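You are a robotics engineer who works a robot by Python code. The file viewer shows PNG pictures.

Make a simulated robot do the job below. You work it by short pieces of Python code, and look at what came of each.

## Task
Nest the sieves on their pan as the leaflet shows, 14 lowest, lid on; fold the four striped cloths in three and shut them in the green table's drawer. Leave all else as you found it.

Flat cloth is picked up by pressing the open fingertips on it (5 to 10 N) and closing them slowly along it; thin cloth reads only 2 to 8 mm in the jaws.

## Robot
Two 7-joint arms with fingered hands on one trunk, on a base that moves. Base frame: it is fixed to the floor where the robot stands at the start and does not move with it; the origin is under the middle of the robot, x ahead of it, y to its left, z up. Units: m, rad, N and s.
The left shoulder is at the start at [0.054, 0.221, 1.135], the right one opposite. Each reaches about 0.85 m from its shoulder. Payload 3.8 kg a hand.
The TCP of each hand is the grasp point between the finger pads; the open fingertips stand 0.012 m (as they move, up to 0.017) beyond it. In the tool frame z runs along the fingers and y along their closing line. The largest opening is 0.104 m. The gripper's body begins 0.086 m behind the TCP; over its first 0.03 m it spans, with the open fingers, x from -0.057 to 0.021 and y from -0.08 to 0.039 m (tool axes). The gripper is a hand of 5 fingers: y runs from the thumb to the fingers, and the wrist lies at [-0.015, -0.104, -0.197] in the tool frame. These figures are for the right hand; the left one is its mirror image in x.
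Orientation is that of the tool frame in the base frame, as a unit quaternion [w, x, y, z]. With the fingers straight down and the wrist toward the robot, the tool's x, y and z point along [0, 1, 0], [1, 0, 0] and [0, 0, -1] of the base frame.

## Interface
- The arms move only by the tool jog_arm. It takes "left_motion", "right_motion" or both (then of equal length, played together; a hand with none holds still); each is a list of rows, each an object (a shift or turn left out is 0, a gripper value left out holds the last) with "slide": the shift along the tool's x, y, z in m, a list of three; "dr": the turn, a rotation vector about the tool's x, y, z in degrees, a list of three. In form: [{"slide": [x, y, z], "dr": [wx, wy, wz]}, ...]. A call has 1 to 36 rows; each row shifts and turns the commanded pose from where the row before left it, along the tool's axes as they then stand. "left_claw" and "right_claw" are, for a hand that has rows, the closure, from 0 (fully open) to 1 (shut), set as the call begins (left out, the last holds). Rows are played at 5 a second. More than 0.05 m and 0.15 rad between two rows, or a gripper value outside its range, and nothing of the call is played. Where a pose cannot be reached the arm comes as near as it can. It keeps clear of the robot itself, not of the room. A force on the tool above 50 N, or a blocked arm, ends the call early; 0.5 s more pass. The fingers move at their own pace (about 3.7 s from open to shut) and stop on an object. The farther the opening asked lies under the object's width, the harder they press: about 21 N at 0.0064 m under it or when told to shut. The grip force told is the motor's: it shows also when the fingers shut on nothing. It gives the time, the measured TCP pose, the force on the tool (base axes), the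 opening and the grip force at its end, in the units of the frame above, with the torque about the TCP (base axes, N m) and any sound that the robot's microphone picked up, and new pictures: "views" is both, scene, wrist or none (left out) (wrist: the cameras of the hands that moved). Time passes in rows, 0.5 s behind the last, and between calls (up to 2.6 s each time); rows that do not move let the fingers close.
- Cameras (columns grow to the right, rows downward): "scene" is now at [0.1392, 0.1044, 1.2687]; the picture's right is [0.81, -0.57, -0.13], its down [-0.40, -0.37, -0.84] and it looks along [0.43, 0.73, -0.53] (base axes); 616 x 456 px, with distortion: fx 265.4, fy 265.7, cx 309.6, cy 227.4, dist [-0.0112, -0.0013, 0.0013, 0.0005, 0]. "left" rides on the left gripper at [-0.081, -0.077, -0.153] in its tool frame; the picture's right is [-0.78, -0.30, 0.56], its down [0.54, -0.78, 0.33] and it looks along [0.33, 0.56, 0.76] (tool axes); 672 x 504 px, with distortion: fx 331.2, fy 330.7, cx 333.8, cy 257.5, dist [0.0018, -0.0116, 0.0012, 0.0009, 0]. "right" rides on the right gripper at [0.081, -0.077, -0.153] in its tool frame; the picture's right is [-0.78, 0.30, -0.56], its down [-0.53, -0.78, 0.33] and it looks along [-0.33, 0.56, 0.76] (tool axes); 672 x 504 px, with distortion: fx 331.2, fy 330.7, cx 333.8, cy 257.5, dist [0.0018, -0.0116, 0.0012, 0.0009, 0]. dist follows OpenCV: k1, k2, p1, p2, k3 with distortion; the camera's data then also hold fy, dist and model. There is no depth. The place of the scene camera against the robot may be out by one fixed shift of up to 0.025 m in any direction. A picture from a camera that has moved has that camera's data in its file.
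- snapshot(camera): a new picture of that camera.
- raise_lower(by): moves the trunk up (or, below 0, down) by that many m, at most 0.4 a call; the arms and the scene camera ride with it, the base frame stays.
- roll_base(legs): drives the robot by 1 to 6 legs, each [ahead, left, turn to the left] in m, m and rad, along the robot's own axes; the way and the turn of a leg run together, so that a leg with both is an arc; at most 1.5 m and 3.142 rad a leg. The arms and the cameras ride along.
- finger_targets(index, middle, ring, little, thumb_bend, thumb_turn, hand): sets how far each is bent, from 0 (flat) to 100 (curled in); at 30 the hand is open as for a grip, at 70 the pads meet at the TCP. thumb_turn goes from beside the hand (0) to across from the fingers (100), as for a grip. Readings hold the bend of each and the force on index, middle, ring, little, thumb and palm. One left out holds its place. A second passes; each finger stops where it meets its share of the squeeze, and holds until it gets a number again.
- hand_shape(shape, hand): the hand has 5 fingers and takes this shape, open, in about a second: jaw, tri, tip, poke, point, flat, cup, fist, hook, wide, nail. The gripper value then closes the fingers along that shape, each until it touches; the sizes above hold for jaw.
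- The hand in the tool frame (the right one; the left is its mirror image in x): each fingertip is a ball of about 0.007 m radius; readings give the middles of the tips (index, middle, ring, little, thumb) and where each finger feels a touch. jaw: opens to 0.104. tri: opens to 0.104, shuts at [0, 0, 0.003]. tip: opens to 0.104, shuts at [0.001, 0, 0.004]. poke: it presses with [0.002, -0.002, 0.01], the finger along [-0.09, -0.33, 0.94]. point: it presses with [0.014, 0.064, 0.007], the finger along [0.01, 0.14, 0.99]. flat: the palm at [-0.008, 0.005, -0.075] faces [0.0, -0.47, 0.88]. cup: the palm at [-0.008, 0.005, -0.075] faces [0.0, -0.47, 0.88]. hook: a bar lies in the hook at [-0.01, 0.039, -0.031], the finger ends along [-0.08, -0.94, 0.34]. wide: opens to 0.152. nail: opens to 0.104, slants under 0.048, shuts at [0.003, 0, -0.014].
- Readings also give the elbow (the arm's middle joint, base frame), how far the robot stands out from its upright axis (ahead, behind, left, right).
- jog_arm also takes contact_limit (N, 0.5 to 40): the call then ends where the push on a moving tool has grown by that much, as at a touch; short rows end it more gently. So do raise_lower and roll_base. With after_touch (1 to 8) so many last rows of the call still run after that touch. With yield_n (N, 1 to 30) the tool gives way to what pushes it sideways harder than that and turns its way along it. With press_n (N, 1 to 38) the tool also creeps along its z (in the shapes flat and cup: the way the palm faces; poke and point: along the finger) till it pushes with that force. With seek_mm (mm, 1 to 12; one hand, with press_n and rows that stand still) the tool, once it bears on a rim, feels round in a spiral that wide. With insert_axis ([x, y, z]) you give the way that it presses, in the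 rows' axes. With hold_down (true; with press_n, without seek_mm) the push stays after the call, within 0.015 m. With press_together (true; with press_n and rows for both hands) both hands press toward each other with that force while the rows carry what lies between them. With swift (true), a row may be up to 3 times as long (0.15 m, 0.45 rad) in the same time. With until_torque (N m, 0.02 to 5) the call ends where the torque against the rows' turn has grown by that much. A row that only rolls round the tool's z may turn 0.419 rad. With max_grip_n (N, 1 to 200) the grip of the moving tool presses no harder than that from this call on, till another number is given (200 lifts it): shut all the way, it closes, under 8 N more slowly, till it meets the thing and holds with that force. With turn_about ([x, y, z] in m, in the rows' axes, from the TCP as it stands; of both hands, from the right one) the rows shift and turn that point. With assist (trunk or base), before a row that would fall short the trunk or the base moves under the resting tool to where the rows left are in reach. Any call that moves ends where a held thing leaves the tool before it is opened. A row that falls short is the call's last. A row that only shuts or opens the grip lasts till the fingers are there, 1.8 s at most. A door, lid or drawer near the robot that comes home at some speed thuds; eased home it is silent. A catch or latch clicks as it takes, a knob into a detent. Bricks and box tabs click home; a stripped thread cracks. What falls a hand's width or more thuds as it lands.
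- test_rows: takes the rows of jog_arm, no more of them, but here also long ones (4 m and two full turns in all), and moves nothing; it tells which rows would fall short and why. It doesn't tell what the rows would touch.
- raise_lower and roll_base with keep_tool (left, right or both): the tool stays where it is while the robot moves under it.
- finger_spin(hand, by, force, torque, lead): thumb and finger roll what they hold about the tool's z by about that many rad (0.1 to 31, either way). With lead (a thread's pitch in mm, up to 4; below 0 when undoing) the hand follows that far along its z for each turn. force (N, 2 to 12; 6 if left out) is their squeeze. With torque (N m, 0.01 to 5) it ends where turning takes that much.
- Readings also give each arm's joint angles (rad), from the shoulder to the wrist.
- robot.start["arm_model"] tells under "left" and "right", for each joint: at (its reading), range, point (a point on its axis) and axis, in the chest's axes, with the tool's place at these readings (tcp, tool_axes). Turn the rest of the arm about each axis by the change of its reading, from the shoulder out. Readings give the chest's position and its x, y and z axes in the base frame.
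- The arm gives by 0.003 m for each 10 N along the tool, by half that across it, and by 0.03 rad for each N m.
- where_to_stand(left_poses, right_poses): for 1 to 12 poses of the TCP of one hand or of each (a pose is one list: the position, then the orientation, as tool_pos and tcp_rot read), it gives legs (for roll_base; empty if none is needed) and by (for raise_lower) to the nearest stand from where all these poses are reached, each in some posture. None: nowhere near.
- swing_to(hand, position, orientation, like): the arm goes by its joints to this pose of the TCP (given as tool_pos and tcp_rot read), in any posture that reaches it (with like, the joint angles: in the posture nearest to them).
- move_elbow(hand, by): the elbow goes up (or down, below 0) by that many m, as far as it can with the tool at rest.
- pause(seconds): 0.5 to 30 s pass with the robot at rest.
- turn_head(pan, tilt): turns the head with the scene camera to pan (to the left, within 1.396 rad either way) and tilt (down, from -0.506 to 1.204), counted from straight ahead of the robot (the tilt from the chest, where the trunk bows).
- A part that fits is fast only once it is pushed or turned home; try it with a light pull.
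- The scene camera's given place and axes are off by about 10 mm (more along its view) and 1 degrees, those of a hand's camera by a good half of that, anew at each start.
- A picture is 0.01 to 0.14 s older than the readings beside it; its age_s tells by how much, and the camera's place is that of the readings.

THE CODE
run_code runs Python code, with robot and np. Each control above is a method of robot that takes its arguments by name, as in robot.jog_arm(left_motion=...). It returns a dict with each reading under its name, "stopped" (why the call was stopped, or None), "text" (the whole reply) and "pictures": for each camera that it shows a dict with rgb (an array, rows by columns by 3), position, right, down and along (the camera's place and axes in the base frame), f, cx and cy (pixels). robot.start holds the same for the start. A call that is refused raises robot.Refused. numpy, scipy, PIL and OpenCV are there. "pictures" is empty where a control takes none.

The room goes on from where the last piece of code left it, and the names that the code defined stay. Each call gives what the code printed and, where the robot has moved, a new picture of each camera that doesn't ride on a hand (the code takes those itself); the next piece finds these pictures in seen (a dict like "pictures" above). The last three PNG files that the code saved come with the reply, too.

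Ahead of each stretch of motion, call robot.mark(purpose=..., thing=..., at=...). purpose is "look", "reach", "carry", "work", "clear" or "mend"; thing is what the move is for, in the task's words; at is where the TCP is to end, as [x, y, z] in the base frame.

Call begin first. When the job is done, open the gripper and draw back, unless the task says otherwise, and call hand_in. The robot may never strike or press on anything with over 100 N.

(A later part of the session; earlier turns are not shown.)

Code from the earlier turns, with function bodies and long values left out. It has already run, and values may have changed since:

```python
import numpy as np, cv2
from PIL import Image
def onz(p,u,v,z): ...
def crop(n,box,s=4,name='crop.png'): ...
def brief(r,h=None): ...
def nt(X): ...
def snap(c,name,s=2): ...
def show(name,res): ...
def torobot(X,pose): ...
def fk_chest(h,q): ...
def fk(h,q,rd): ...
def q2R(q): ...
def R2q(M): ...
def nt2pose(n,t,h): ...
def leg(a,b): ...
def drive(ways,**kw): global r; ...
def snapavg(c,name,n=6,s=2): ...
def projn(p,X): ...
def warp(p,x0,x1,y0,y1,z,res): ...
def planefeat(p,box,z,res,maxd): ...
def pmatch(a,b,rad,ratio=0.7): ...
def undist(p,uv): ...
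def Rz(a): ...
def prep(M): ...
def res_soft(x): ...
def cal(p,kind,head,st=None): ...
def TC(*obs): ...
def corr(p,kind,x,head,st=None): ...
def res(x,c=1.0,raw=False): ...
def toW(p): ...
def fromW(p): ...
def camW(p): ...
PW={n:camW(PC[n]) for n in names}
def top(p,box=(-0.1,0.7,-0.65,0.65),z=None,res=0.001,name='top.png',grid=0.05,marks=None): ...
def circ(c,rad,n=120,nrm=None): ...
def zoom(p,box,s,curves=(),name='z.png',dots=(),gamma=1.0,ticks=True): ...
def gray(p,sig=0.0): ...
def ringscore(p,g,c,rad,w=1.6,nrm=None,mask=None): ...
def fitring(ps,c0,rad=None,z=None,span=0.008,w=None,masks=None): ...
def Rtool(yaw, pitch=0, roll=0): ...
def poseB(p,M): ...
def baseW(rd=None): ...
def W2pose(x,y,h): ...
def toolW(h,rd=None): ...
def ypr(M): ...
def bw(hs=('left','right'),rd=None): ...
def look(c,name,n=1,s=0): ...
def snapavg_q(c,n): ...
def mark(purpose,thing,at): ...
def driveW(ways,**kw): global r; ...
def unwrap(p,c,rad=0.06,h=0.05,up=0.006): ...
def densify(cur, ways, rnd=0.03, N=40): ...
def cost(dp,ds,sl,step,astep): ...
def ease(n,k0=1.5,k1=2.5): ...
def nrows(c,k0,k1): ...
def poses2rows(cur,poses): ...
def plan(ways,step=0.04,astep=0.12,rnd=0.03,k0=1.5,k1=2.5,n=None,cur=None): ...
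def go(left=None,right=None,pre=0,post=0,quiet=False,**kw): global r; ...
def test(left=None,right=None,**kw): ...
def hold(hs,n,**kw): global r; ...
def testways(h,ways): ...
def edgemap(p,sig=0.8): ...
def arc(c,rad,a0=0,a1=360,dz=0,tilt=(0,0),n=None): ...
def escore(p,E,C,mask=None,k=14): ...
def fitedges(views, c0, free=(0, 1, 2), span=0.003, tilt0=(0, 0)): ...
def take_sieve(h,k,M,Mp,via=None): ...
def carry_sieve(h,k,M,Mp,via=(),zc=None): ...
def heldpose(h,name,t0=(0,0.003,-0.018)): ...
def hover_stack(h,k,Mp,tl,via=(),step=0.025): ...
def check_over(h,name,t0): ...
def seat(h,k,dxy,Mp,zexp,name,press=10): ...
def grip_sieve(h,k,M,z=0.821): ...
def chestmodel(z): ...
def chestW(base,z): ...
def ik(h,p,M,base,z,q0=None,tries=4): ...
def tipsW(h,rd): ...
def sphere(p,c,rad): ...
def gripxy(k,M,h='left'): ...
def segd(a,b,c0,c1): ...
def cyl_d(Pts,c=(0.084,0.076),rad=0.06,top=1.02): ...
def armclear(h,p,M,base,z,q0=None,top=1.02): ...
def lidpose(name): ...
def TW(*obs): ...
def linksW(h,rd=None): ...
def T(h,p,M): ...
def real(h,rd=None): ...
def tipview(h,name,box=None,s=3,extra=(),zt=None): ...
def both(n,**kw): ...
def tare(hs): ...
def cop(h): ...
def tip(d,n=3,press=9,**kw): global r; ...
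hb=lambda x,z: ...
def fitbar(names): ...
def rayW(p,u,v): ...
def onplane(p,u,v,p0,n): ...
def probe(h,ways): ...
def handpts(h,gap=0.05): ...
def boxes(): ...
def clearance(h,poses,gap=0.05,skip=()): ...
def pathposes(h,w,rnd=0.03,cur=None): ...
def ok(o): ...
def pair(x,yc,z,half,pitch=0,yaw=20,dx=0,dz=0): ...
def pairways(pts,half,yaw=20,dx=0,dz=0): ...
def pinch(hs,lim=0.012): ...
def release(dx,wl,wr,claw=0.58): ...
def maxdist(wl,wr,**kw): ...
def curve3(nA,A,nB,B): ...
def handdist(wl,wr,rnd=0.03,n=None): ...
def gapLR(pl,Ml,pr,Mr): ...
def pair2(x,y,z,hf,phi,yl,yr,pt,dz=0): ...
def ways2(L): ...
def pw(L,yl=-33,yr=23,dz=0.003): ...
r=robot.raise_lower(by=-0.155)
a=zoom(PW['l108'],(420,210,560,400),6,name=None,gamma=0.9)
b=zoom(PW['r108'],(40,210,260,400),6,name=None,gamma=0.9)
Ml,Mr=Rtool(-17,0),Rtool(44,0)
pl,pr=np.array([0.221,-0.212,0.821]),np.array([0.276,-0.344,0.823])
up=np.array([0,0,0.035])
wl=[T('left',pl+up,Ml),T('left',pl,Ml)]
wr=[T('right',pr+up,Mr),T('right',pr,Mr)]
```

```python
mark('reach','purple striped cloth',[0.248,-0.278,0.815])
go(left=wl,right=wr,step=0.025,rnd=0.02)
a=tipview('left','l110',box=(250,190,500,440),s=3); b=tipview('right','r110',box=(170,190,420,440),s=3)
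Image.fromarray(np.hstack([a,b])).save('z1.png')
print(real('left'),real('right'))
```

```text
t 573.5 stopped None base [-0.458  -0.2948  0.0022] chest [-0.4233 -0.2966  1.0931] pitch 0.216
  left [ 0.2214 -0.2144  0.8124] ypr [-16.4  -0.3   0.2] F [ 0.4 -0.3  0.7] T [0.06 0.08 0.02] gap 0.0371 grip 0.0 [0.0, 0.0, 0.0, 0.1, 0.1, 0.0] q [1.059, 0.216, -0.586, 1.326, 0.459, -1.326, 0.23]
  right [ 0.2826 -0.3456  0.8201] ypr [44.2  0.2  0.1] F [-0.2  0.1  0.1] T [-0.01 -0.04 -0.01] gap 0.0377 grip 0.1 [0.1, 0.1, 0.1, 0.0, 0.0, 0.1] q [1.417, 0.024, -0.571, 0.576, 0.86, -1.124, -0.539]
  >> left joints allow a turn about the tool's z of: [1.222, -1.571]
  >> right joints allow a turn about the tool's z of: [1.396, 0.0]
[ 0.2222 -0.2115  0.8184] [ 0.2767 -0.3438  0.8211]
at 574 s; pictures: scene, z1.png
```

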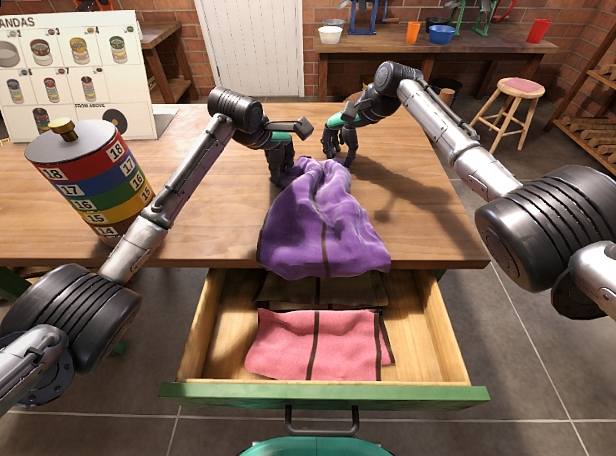

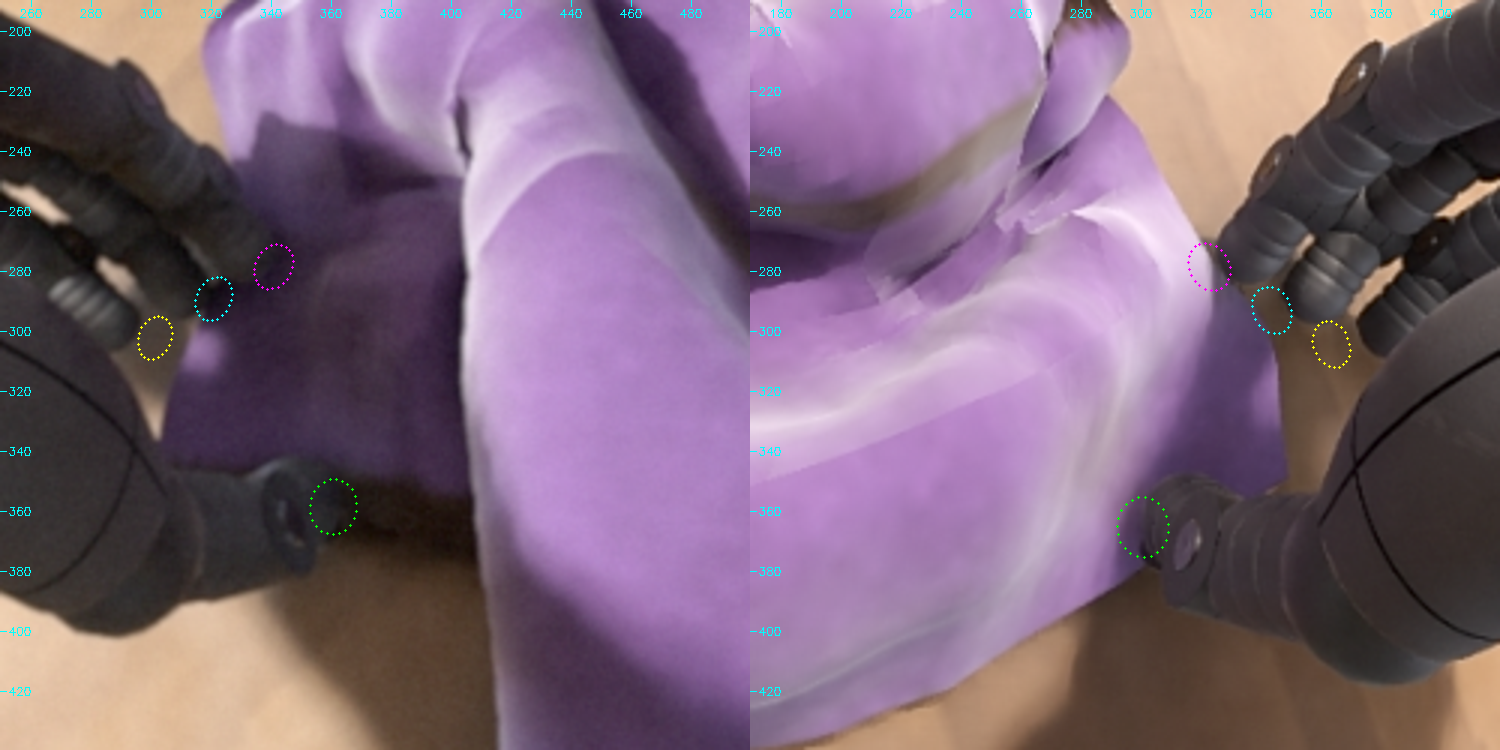

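```python
pinch(['left','right'],0.012)
a=tipview('left','l111',box=(250,190,500,440),s=3); b=tipview('right','r111',box=(170,190,420,440),s=3)
Image.fromarray(np.hstack([a,b])).save('z1.png')
print(real('left'),real('right'))
```

```text
t 574.6 stopped None base [-0.458  -0.2948  0.0022] chest [-0.4256 -0.2964  1.0934] pitch 0.213
  left [ 0.2211 -0.2146  0.8113] ypr [-16.4   0.2   0.2] F [0.6 0.8 9.8] T [0.08 0.13 0.01] gap 0.0374 grip 0.0 [0.0, 0.0, 0.1, 0.1, 3.7, 0.0] q [1.054, 0.216, -0.586, 1.323, 0.456, -1.312, 0.23]
  right [ 0.2814 -0.3446  0.8144] ypr [44.1  0.1  0. ] F [-0.8 -0.8  8.3] T [-0.14  0.12 -0.01] gap 0.0388 grip 0.1 [0.7, 0.0, 0.1, 0.1, 0.1, 0.1] q [1.417, 0.014, -0.569, 0.545, 0.86, -1.105, -0.555]
  >> left_mean force: [-0.68, -0.42, 5.77]
  >> left_touch: [-, -, -, -, [-0.0028, -0.0299, 0.0116]]
  >> right_mean force: [0.24, 0.32, 3.78]
  >> right_touch: [[0.0104, 0.0275, 0.0125], -, -, -, -]
  >> left joints allow a turn about the tool's z of: [1.047, -1.571]
  >> right joints allow a turn about the tool's z of: [1.396, 0.0]
left F [0.1963 1.0869 9.1   ] centre of pressure in tool x,y (mm) [-1.4 -6.4] gap 0.0374
right F [-0.6783 -0.9539  8.2   ] centre of pressure in tool x,y (mm) [  2.4 -23.7] gap 0.0388
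left F [0.2927 1.0603 8.2   ] centre of pressure in tool x,y (mm) [-3.7 14.7] gap 0.0364
right F [-0.4589 -0.9107  8.5   ] centre of pressure in tool x,y (mm) [  2.  -14.7] gap 0.0384
left F [ 0.0698 -0.123   8.    ] centre of pressure in tool x,y (mm) [-6.3 -6.2] gap 0.0371
right F [ 0.0698 -0.123   9.5   ] centre of pressure in tool x,y (mm) [ -0.5 -17.8] gap 0.0343
t 580.9 stopped None base [-0.458  -0.2948  0.0022] chest [-0.4258 -0.2968  1.0932] pitch 0.213
  left [ 0.2205 -0.2156  0.8116] ypr [-16.9   0.3  -0.2] F [-1.7 -0.9  8.4] T [0.04 0.18 0.02] gap 0.0 grip 21.2 [0.0, 0.1, 0.0, 0.0, 2.4, 0.0] q [1.052, 0.216, -0.583, 1.325, 0.464, -1.311, 0.22]
  right [ 0.2817 -0.3457  0.8138] ypr [44.3 -0.7 -0.2] F [ 0.5 -1.5  9. ] T [-0.12 -0.02 -0.01] gap 0.0 grip 20.9 [0.0, 3.4, 0.0, 0.0, 0.0, 0.0] q [1.438, 0.0, -0.572, 0.506, 0.859, -1.107, -0.565]
  >> left_mean force: [1.33, 1.31, 8.78]
  >> left_touch: [-, -, -, -, [-0.0032, -0.0145, 0.0124]]
  >> right_mean force: [-0.82, 1.16, 8.92]
  >> right_touch: [-, [-0.0124, -0.0008, 0.0117], -, -, -]
  >> left joints allow a turn about the tool's z of: [1.222, -1.571]
  >> right joints allow a turn about the tool's z of: [1.396, 0.0]
left [[-0.0083, 0.0026, 0.0039], [0.0104, 0.0024, 0.0045], [0.0286, -0.0004, 0.0006], [0.0416, 0.0016, -0.0117], [-0.0002, -0.0094, 0.0041]]
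right [[0.008, 0.0027, 0.004], [-0.0091, -0.0002, 0.0042], [-0.027, 0.0, 0.0004], [-0.0432, 0.002, -0.0119], [0.0029, -0.0106, 0.0024]]
[ 0.2213 -0.2127  0.8176] [ 0.2757 -0.3438  0.8148]
at 581 s; pictures: scene, z1.png
```

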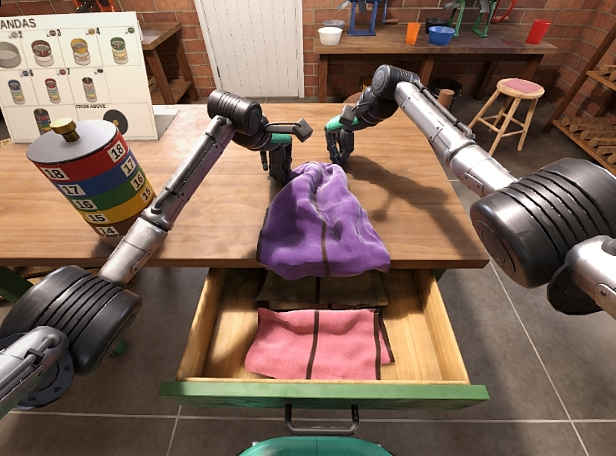

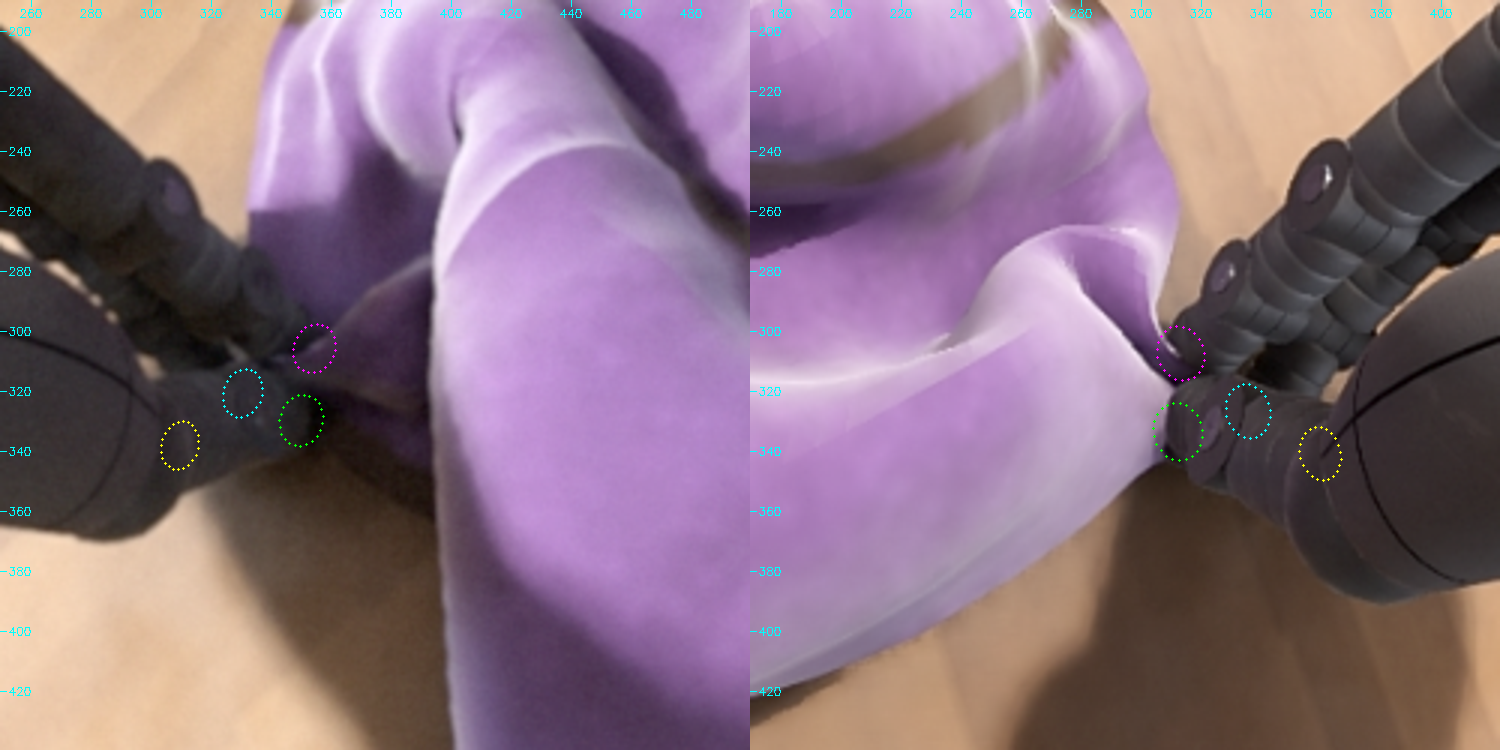

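```python
w=ways2([(0.246,-0.281,0.865,0.074,19,-19,41,3),(0.205,-0.294,0.94,0.078,6,-26,33,8),(0.16,-0.30,1.01,0.079,0,-30,30,12)])
o=test(**w,step=0.025); hd=handdist(w['left'],w['right']); print(hd)
if ok(o) and min(hd)>0.02:
    mark('mend','purple striped cloth',[0.16,-0.30,1.17])
    go(**w,step=0.025,post=2)
    look('scene','s91',2,2); look('left','l112',2); look('right','r112',2)
    Image.fromarray(np.hstack([PW['l112']['rgb'],PW['r112']['rgb']])).save('z1.png')
    print(r['left_fingertips'],r['right_fingertips']); print(real('left'),real('right'))
```

```text
11 rows: every row is in reach
left fingertips at the last pose, as now bent (base frame): [[0.719, 0.854, 0.994], [0.715, 0.837, 0.994], [0.713, 0.818, 0.997], [0.711, 0.805, 1.01], [0.728, 0.844, 0.992]]
right fingertips at the last pose, as now bent (base frame): [[0.676, 0.989, 1.0], [0.666, 1.002, 0.999], [0.653, 1.015, 1.002], [0.642, 1.027, 1.015], [0.681, 1.001, 0.998]]
[0.038, 0.045, 0.051, 0.058, 0.064, 0.07, 0.073, 0.075]
t 583.8 stopped None base [-0.458  -0.2948  0.0022] chest [-0.4232 -0.2964  1.0932] pitch 0.216
  left [ 0.1616 -0.2242  0.9975] ypr [-29.8  11.8   0.2] F [ 0.5 -0.4  0.1] T [0.06 0.08 0.02] gap 0.0 grip 20.8 [0.0, 0.0, 0.1, 0.1, 0.0, 0.0] q [1.148, 0.3, -0.438, 1.752, 0.681, -1.571, 0.145]
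  right [ 0.1667 -0.3823  1.0031] ypr [30.1 11.7  0.5] F [-0.  -0.4 -0.1] T [ 0.06 -0.02  0.03] gap 0.0 grip 21.1 [0.1, 0.1, 0.0, 0.1, 0.1, 0.1] q [1.173, 0.356, -0.435, 1.735, 0.749, -1.557, 0.138]
  >> left_mean force: [-0.61, 0.27, 0.24]
  >> right_mean force: [0.14, 0.68, -0.18]
  >> left joints allow a turn about the tool's z of: [1.92, -1.047]
  >> right joints allow a turn about the tool's z of: [2.618, -1.92]
[[-0.0083, 0.0026, 0.0039], [0.0104, 0.0024, 0.0045], [0.0286, -0.0004, 0.0006], [0.0416, 0.0016, -0.0117], [-0.0002, -0.0094, 0.0041]] [[0.0078, 0.003, 0.0037], [-0.0091, 0.0018, 0.0037], [-0.027, 0.0, 0.0004], [-0.0432, 0.002, -0.0119], [0.0029, -0.0106, 0.0024]]
[ 0.162  -0.221   1.0034] [ 0.1612 -0.3791  1.0035]
at 584 s; pictures: scene, s91.png, z1.png
```

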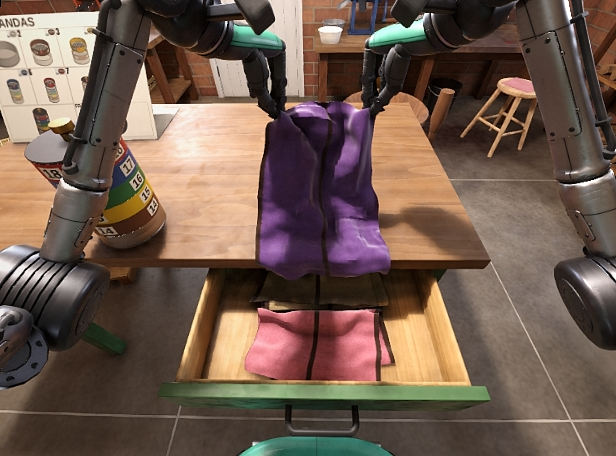

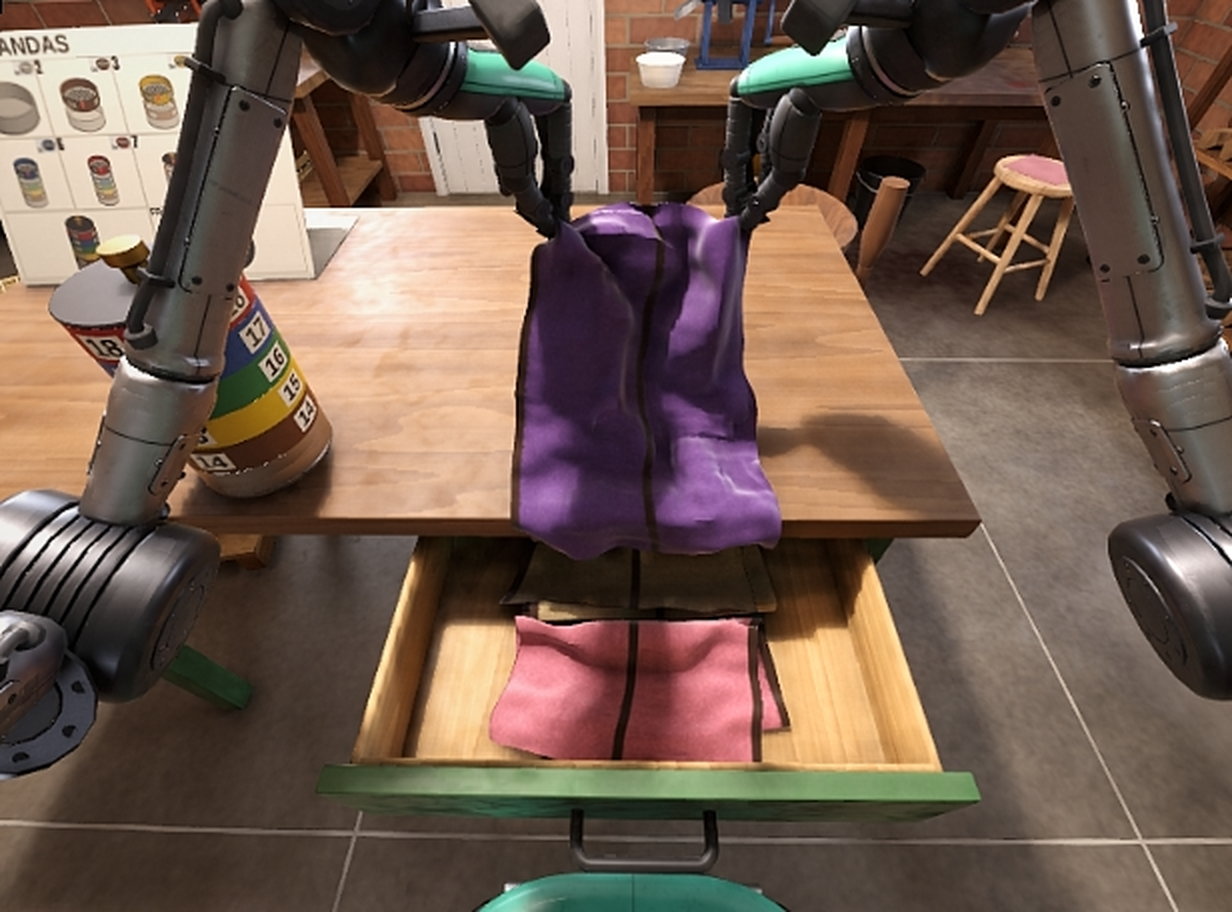

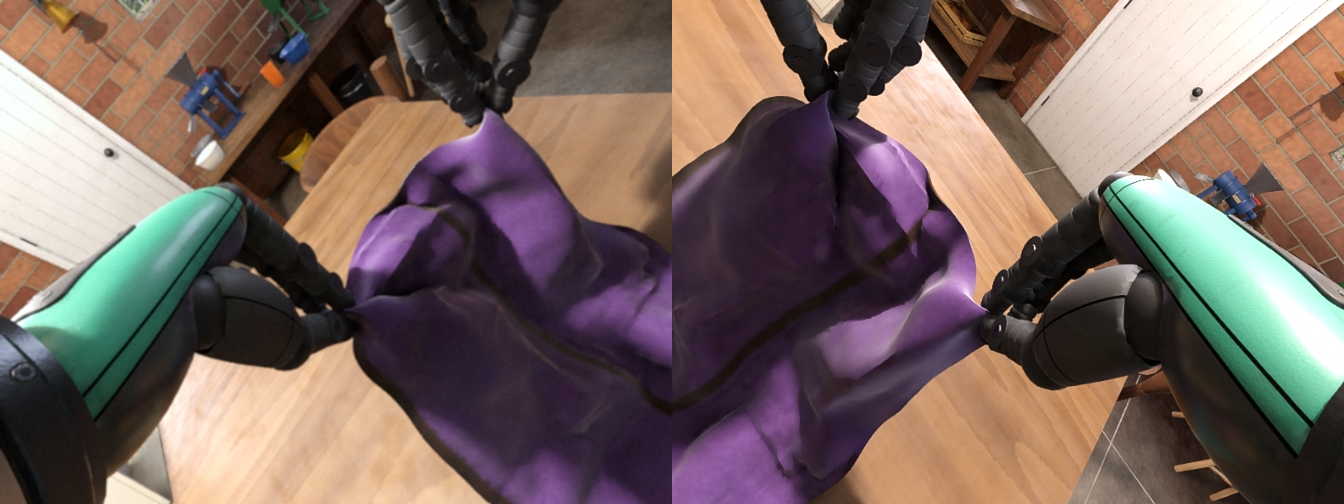

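```python
w=ways2([(0.162,-0.30,1.005,0.097,0,-30,30,12)])
go(**w,n=9,k0=1,k1=1,contact_limit=1.5)
look('scene','s92',2,2); look('left','l113',2); look('right','r113',2)
Image.fromarray(np.hstack([PW['l113']['rgb'],PW['r113']['rgb']])).save('z1.png')
print(real('left'),real('right'),r['left_fingertips'],r['right_fingertips'])
```

```text
t 586.2 stopped stopped in row 9 (left hand): the force on the tool changed by as much as was asked; the commanded pose now lies on the row's line, as far along as the tool got base [-0.458  -0.2948  0.0022] chest [-0.4231 -0.2965  1.0932] pitch 0.216
  left [ 0.1609 -0.2095  0.9985] ypr [-29.8  11.8   0.1] F [ 0.3 -1.2  0.2] T [0.04 0.06 0.01] gap 0.0 grip 20.9 [0.1, 0.1, 0.0, 0.0, 0.1, 0.1] q [1.138, 0.326, -0.412, 1.763, 0.707, -1.576, 0.124]
  right [ 0.1681 -0.3975  1.0045] ypr [29.6 12.   0.1] F [-0.5  0.1 -0.2] T [ 0.09 -0.08  0.01] gap 0.0 grip 21.2 [0.0, 0.0, 0.1, 0.0, 0.1, 0.1] q [1.162, 0.382, -0.412, 1.744, 0.761, -1.555, 0.12]
  >> left joints allow a turn about the tool's z of: [1.92, -1.047]
  >> right joints allow a turn about the tool's z of: [2.793, -1.92]
  >> stopped in row 9 (left hand): the force on the tool changed by as much as was asked; the commanded pose now lies on the row's line, as far along as the tool got
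[ 0.1613 -0.2063  1.0044] [ 0.1626 -0.3943  1.0049] [[-0.0083, 0.0026, 0.0039], [0.0094, 0.0024, 0.0035], [0.0286, -0.0004, 0.0006], [0.0416, 0.0016, -0.0117], [-0.0002, -0.0094, 0.0041]] [[0.0078, 0.003, 0.0037], [-0.0085, -0.0007, 0.0036], [-0.027, 0.0, 0.0004], [-0.0432, 0.002, -0.0119], [0.0034, -0.0089, 0.0018]]
at 586 s; pictures: scene, s92.png, z1.png
```

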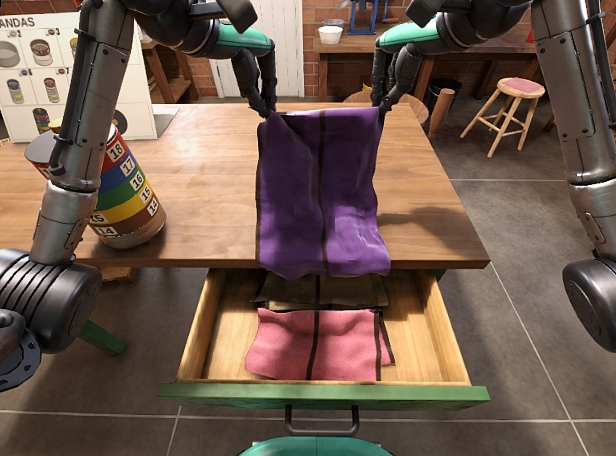

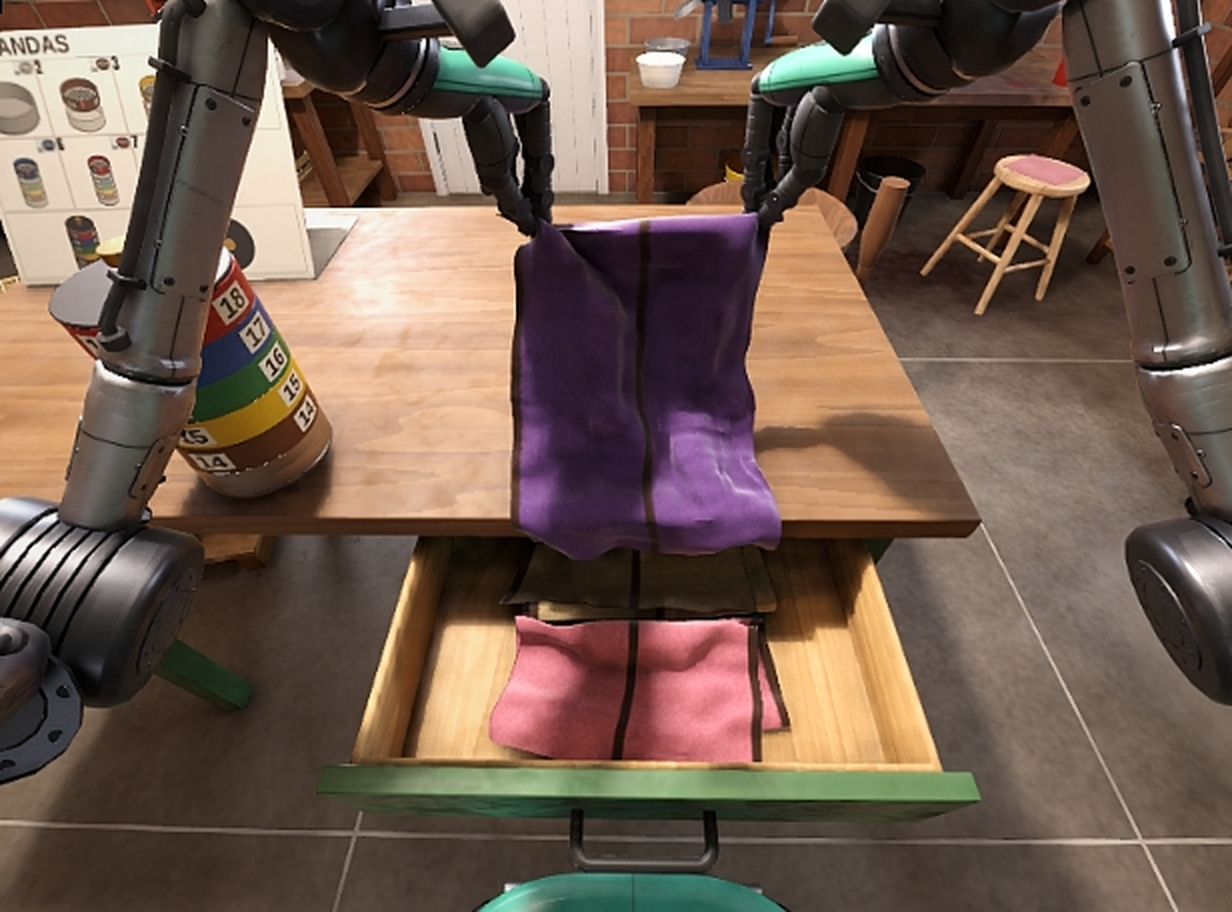

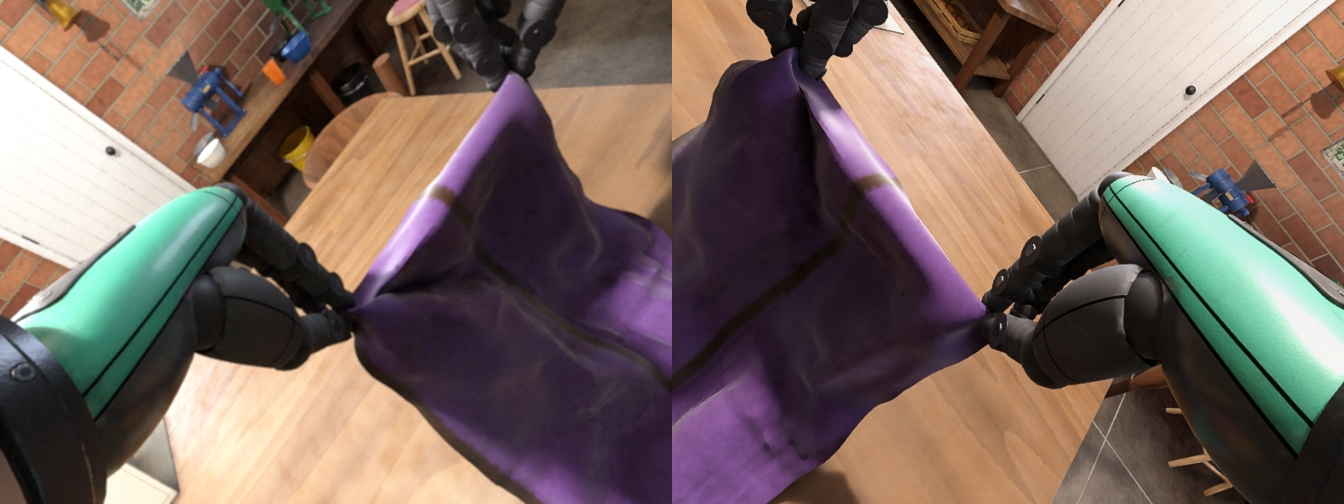

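```python
hf=0.0935
mark('carry','purple striped cloth',[-0.16,-0.295,1.05])
r=robot.raise_lower(by=0.165); bw(['left','right'])
look('scene','s93',3); look('left','l114',2); look('right','r114',2)
p=PW['s93']
cur=[np.array([[0.155,y,z] for y in np.linspace(-0.18,-0.42,25)]) for z in (1.165,1.065,0.965,0.865)]
zoom(p,(245,135,395,295),6,cur,'z2.png',gamma=0.5)
Image.fromarray(np.hstack([zoom(PW['l114'],(250,40,672,504),2,name=None,gamma=0.6),zoom(PW['r114'],(0,40,422,504),2,name=None,gamma=0.6)])).save('z1.png')
print(real('left'),real('right'))
```

```text
t 589.0 stopped None base [-0.458  -0.2948  0.0022] chest [-0.4724 -0.2965  1.2631] pitch 0.042
  left [ 0.1616 -0.2091  1.1615] ypr [-29.8  11.7   0.1] F [ 0.6 -1.3  0. ] T [0.05 0.08 0.01] gap 0.0 grip 21.0 [0.1, 0.1, 0.0, 0.0, 0.1, 0.0] q [1.04, 0.297, -0.454, 1.538, 0.712, -1.456, 0.042]
  right [ 0.1689 -0.397   1.1683] ypr [29.8 12.3 -0.1] F [-0.3  0.2 -0.2] T [ 0.08 -0.04  0.03] gap 0.0 grip 21.0 [0.1, 0.0, 0.1, 0.0, 0.0, 0.1] q [1.056, 0.337, -0.449, 1.524, 0.749, -1.438, 0.028]
[ 0.162  -0.2059  1.1674] [ 0.1634 -0.3938  1.1686]
at 589 s; pictures: scene, z2.png, z1.png
```

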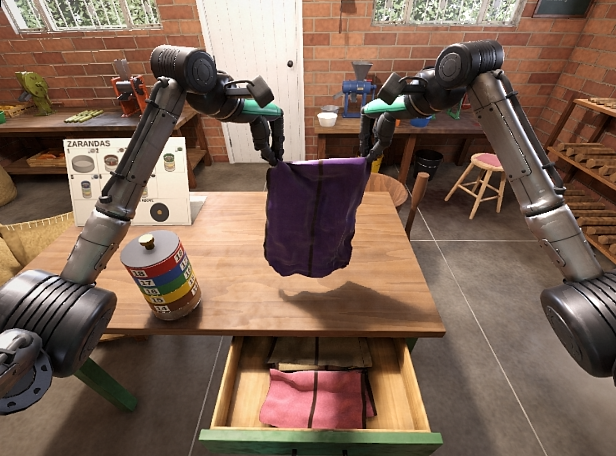

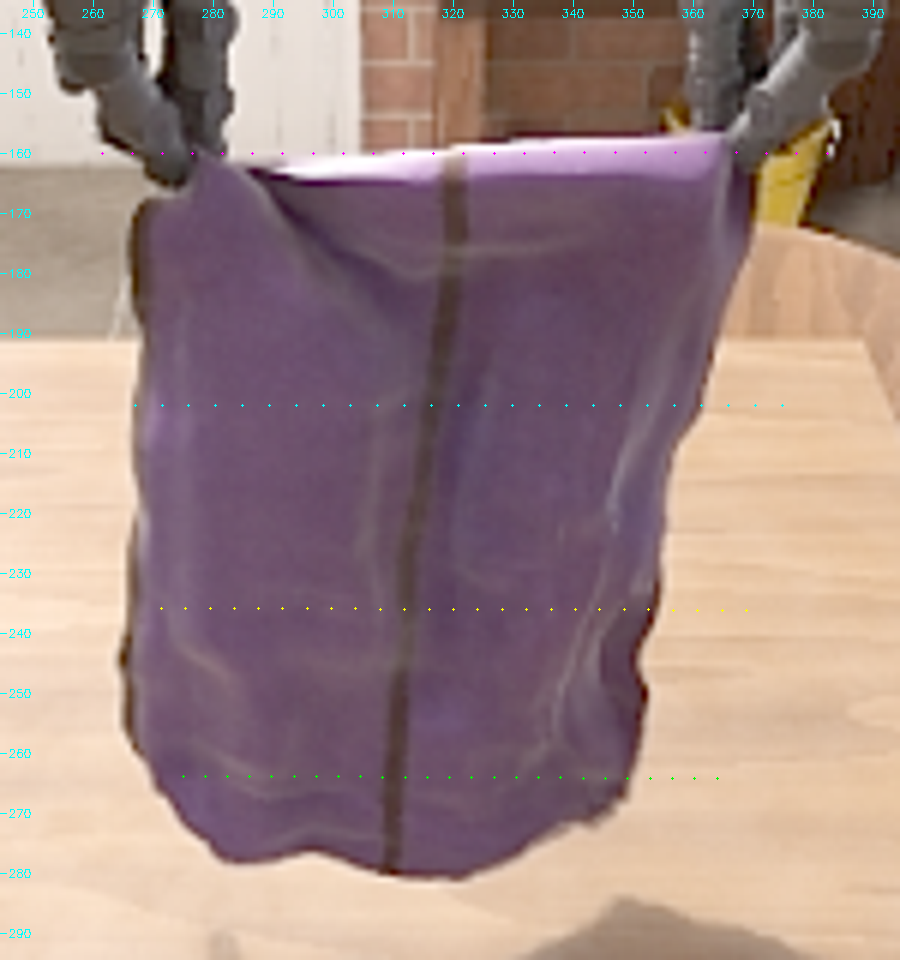

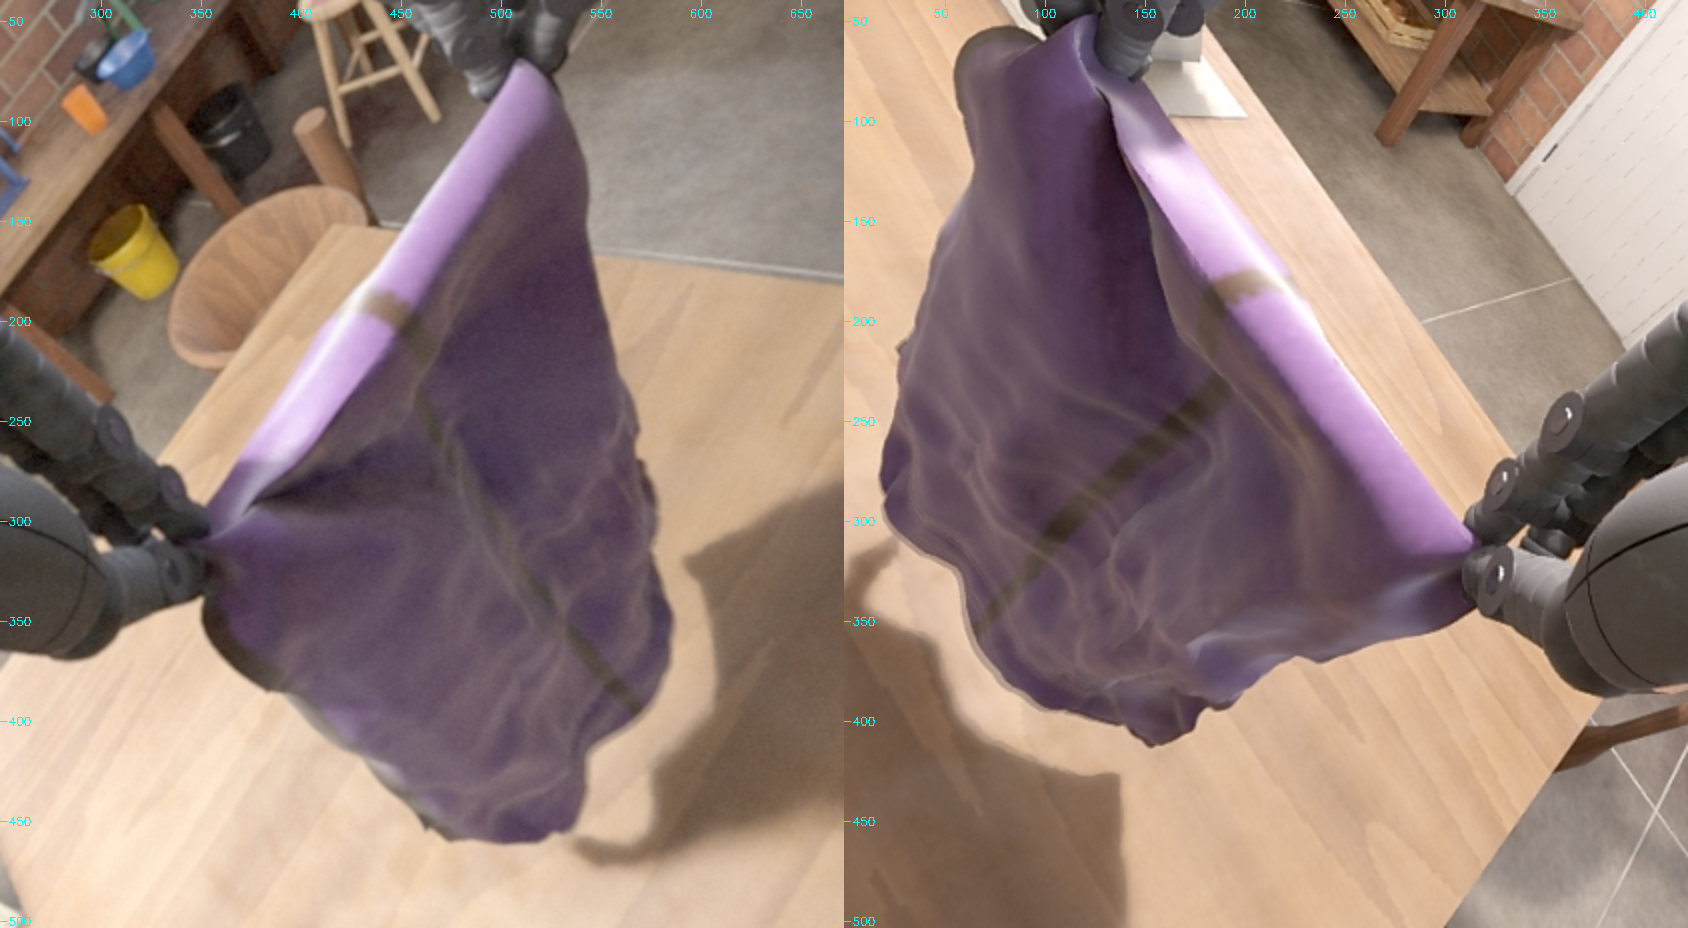

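```python
print('end',TW(('s93',309.5,280),('l114',567,394),('r114',66,356)))
SR=[(206,178),(186,190),(183,215),(190,232),(160,257),(130,281),(103,303),(88,328),(66,356)]
for X,e in curve3('r114',SR,'s93',[(320,159),(320.5,175),(318.5,190),(316,208),(313,228),(312,245),(310.5,262),(309.5,280)]): print(X,e)
print('rc',TW(('s93',349,267),('r114',155,412)),TW(('s93',343,272),('r114',155,412)))
print('lc',TW(('s93',271,265),('l114',462,454)),TW(('s93',267,257),('l114',462,454)))
print('lobe',TW(('s93',284,278),('l114',525,458),('r114',20,295)))
print('pink')
look('scene','s93b',3)
for nm,a,b in [('ridge mid',(315.5,303),(316.5,370.5))]: print(nm,TW(('s79',*a),('s93b',*b)))
SP=[(315.5,303),(315,318),(314.5,330),(313,342),(310,356),(307.5,374)]
for X,e in curve3('s79',SP,'r96',[(122,361),(98,376),(80,395),(50,412),(0,437)]): print(X,e)
```

```text
end (array([ 0.1219, -0.2728,  0.8389]), [0.0007, 0.0011, 0.0013])
[ 0.149  -0.2965  1.1651] [0.0001, 0.0001]
[ 0.1397 -0.2968  1.1577] [0.0001, 0.0001]
[ 0.1461 -0.2975  1.1336] [0.0001, 0.0001]
[ 0.1629 -0.2958  1.1044] [0.0, 0.0]
[ 0.1544 -0.2915  1.0688] [0.0, 0.0]
[ 0.1445 -0.2861  1.029 ] [0.0, 0.0]
[ 0.133  -0.2819  0.9905] [0.0, 0.0]
[ 0.1312 -0.2784  0.9279] [0.0001, 0.0001]
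[ 0.1219 -0.2737  0.8451] [0.0, 0.0]
rc (array([ 0.1615, -0.3801,  0.8476]), [0.0017, 0.0017]) (array([ 0.1736, -0.3736,  0.8107]), [0.0048, 0.0048])
lc (array([ 0.1741, -0.1538,  0.8402]), [0.0101, 0.0101]) (array([ 0.1584, -0.1558,  0.8876]), [0.0043, 0.0043])
lobe (array([ 0.1156, -0.1969,  0.8554]), [0.0102, 0.0081, 0.0026])
pink
ridge mid (array([-0.0733, -0.2897,  0.7537]), [0.0019, 0.0019])
[-0.0451 -0.2881  0.6877] [0.0007, 0.0007]
[-0.0742 -0.2873  0.688 ] [0.0, 0.0]
[-0.0916 -0.2865  0.6734] [0.0, 0.0]
[-0.1147 -0.2837  0.6784] [0.0, 0.0]
[-0.1382 -0.2785  0.6781] [0.0001, 0.0001]
[-0.1561 -0.2787  0.695 ] [0.0141, 0.0141]
at 591 s; pictures: none, as the robot has not moved
```

```python
print('pink near fold',onz(PW['s79'],395,360,0.685),'left corner',onz(PW['s79'],243,363,0.69),'far',onz(PW['s79'],315,303,0.705))
driveW([(-0.622,-0.30,0)]); print(baseW(),r['stopped'],real('left'),real('right'))
yp=-0.302
def pw(L,yl=-28,yr=28,dz=0.007): return ways2([(x,yp,z,hf,0,yl,yr,pt,dz) for x,z,pt in L])
w=pw([(-0.07,1.15,12),(-0.125,1.10,10),(-0.135,1.062,10),(-0.176,1.042,8)])
o=test(**w,step=0.022,rnd=0.02)
if ok(o):
    go(**w,step=0.022,rnd=0.02,post=2)
    look('scene','s94',3,2); look('left','l115',2); look('right','r115',2)
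    Image.fromarray(np.hstack([zoom(PW['l115'],(250,40,672,504),2,name=None,gamma=0.6),zoom(PW['r115'],(0,40,422,504),2,name=None,gamma=0.6)])).save('z1.png')
    print(real('left'),real('right'))
```

```text
pink near fold [-0.1451 -0.4246  0.685 ] left corner [-0.1535 -0.1651  0.69  ] far [-0.0521 -0.2873  0.705 ]
[-0.614  -0.3017  0.0032] None [-0.0025 -0.2125  1.1695] [-0.0017 -0.4     1.1699]
12 rows: every row is in reach
left fingertips at the last pose, as now bent (base frame): [[1.048, 0.931, 1.026], [1.044, 0.914, 1.026], [1.043, 0.896, 1.028], [1.04, 0.882, 1.041], [1.058, 0.921, 1.024]]
right fingertips at the last pose, as now bent (base frame): [[0.997, 1.094, 1.045], [0.987, 1.108, 1.045], [0.975, 1.121, 1.048], [0.964, 1.133, 1.061], [1.002, 1.106, 1.045]]
t 596.3 stopped None base [-0.6138 -0.3017  0.0032] chest [-0.6372 -0.3026  1.2631] pitch 0.041
  left [-0.1767 -0.2117  1.0294] ypr [-28.    8.1  -0. ] F [ 0.6 -1.3  0.4] T [0.04 0.09 0.  ] gap 0.0 grip 20.7 [0.1, 0.1, 0.1, 0.0, 0.0, 0.0] q [0.41, 0.543, -0.45, 2.253, 0.56, -1.459, 0.302]
  right [-0.171  -0.399   1.0484] ypr [28.   8.2  0.1] F [-0.1  0.7 -0.2] T [ 0.05 -0.04  0.  ] gap 0.0 grip 21.1 [0.0, 0.0, 0.0, 0.0, 0.0, 0.1] q [0.466, 0.576, -0.435, 2.251, 0.62, -1.484, 0.321]
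  >> left_mean force: [-0.71, 0.94, 0.38]
  >> right_mean force: [0.31, -0.55, -0.15]
  >> left joints allow a turn about the tool's z of: [3.665, -1.047]
  >> right joints allow a turn about the tool's z of: [1.222, -3.665]
[-0.176  -0.2086  1.0353] [-0.1764 -0.3956  1.049 ]
at 597 s; pictures: scene, s94.png, z1.png
```

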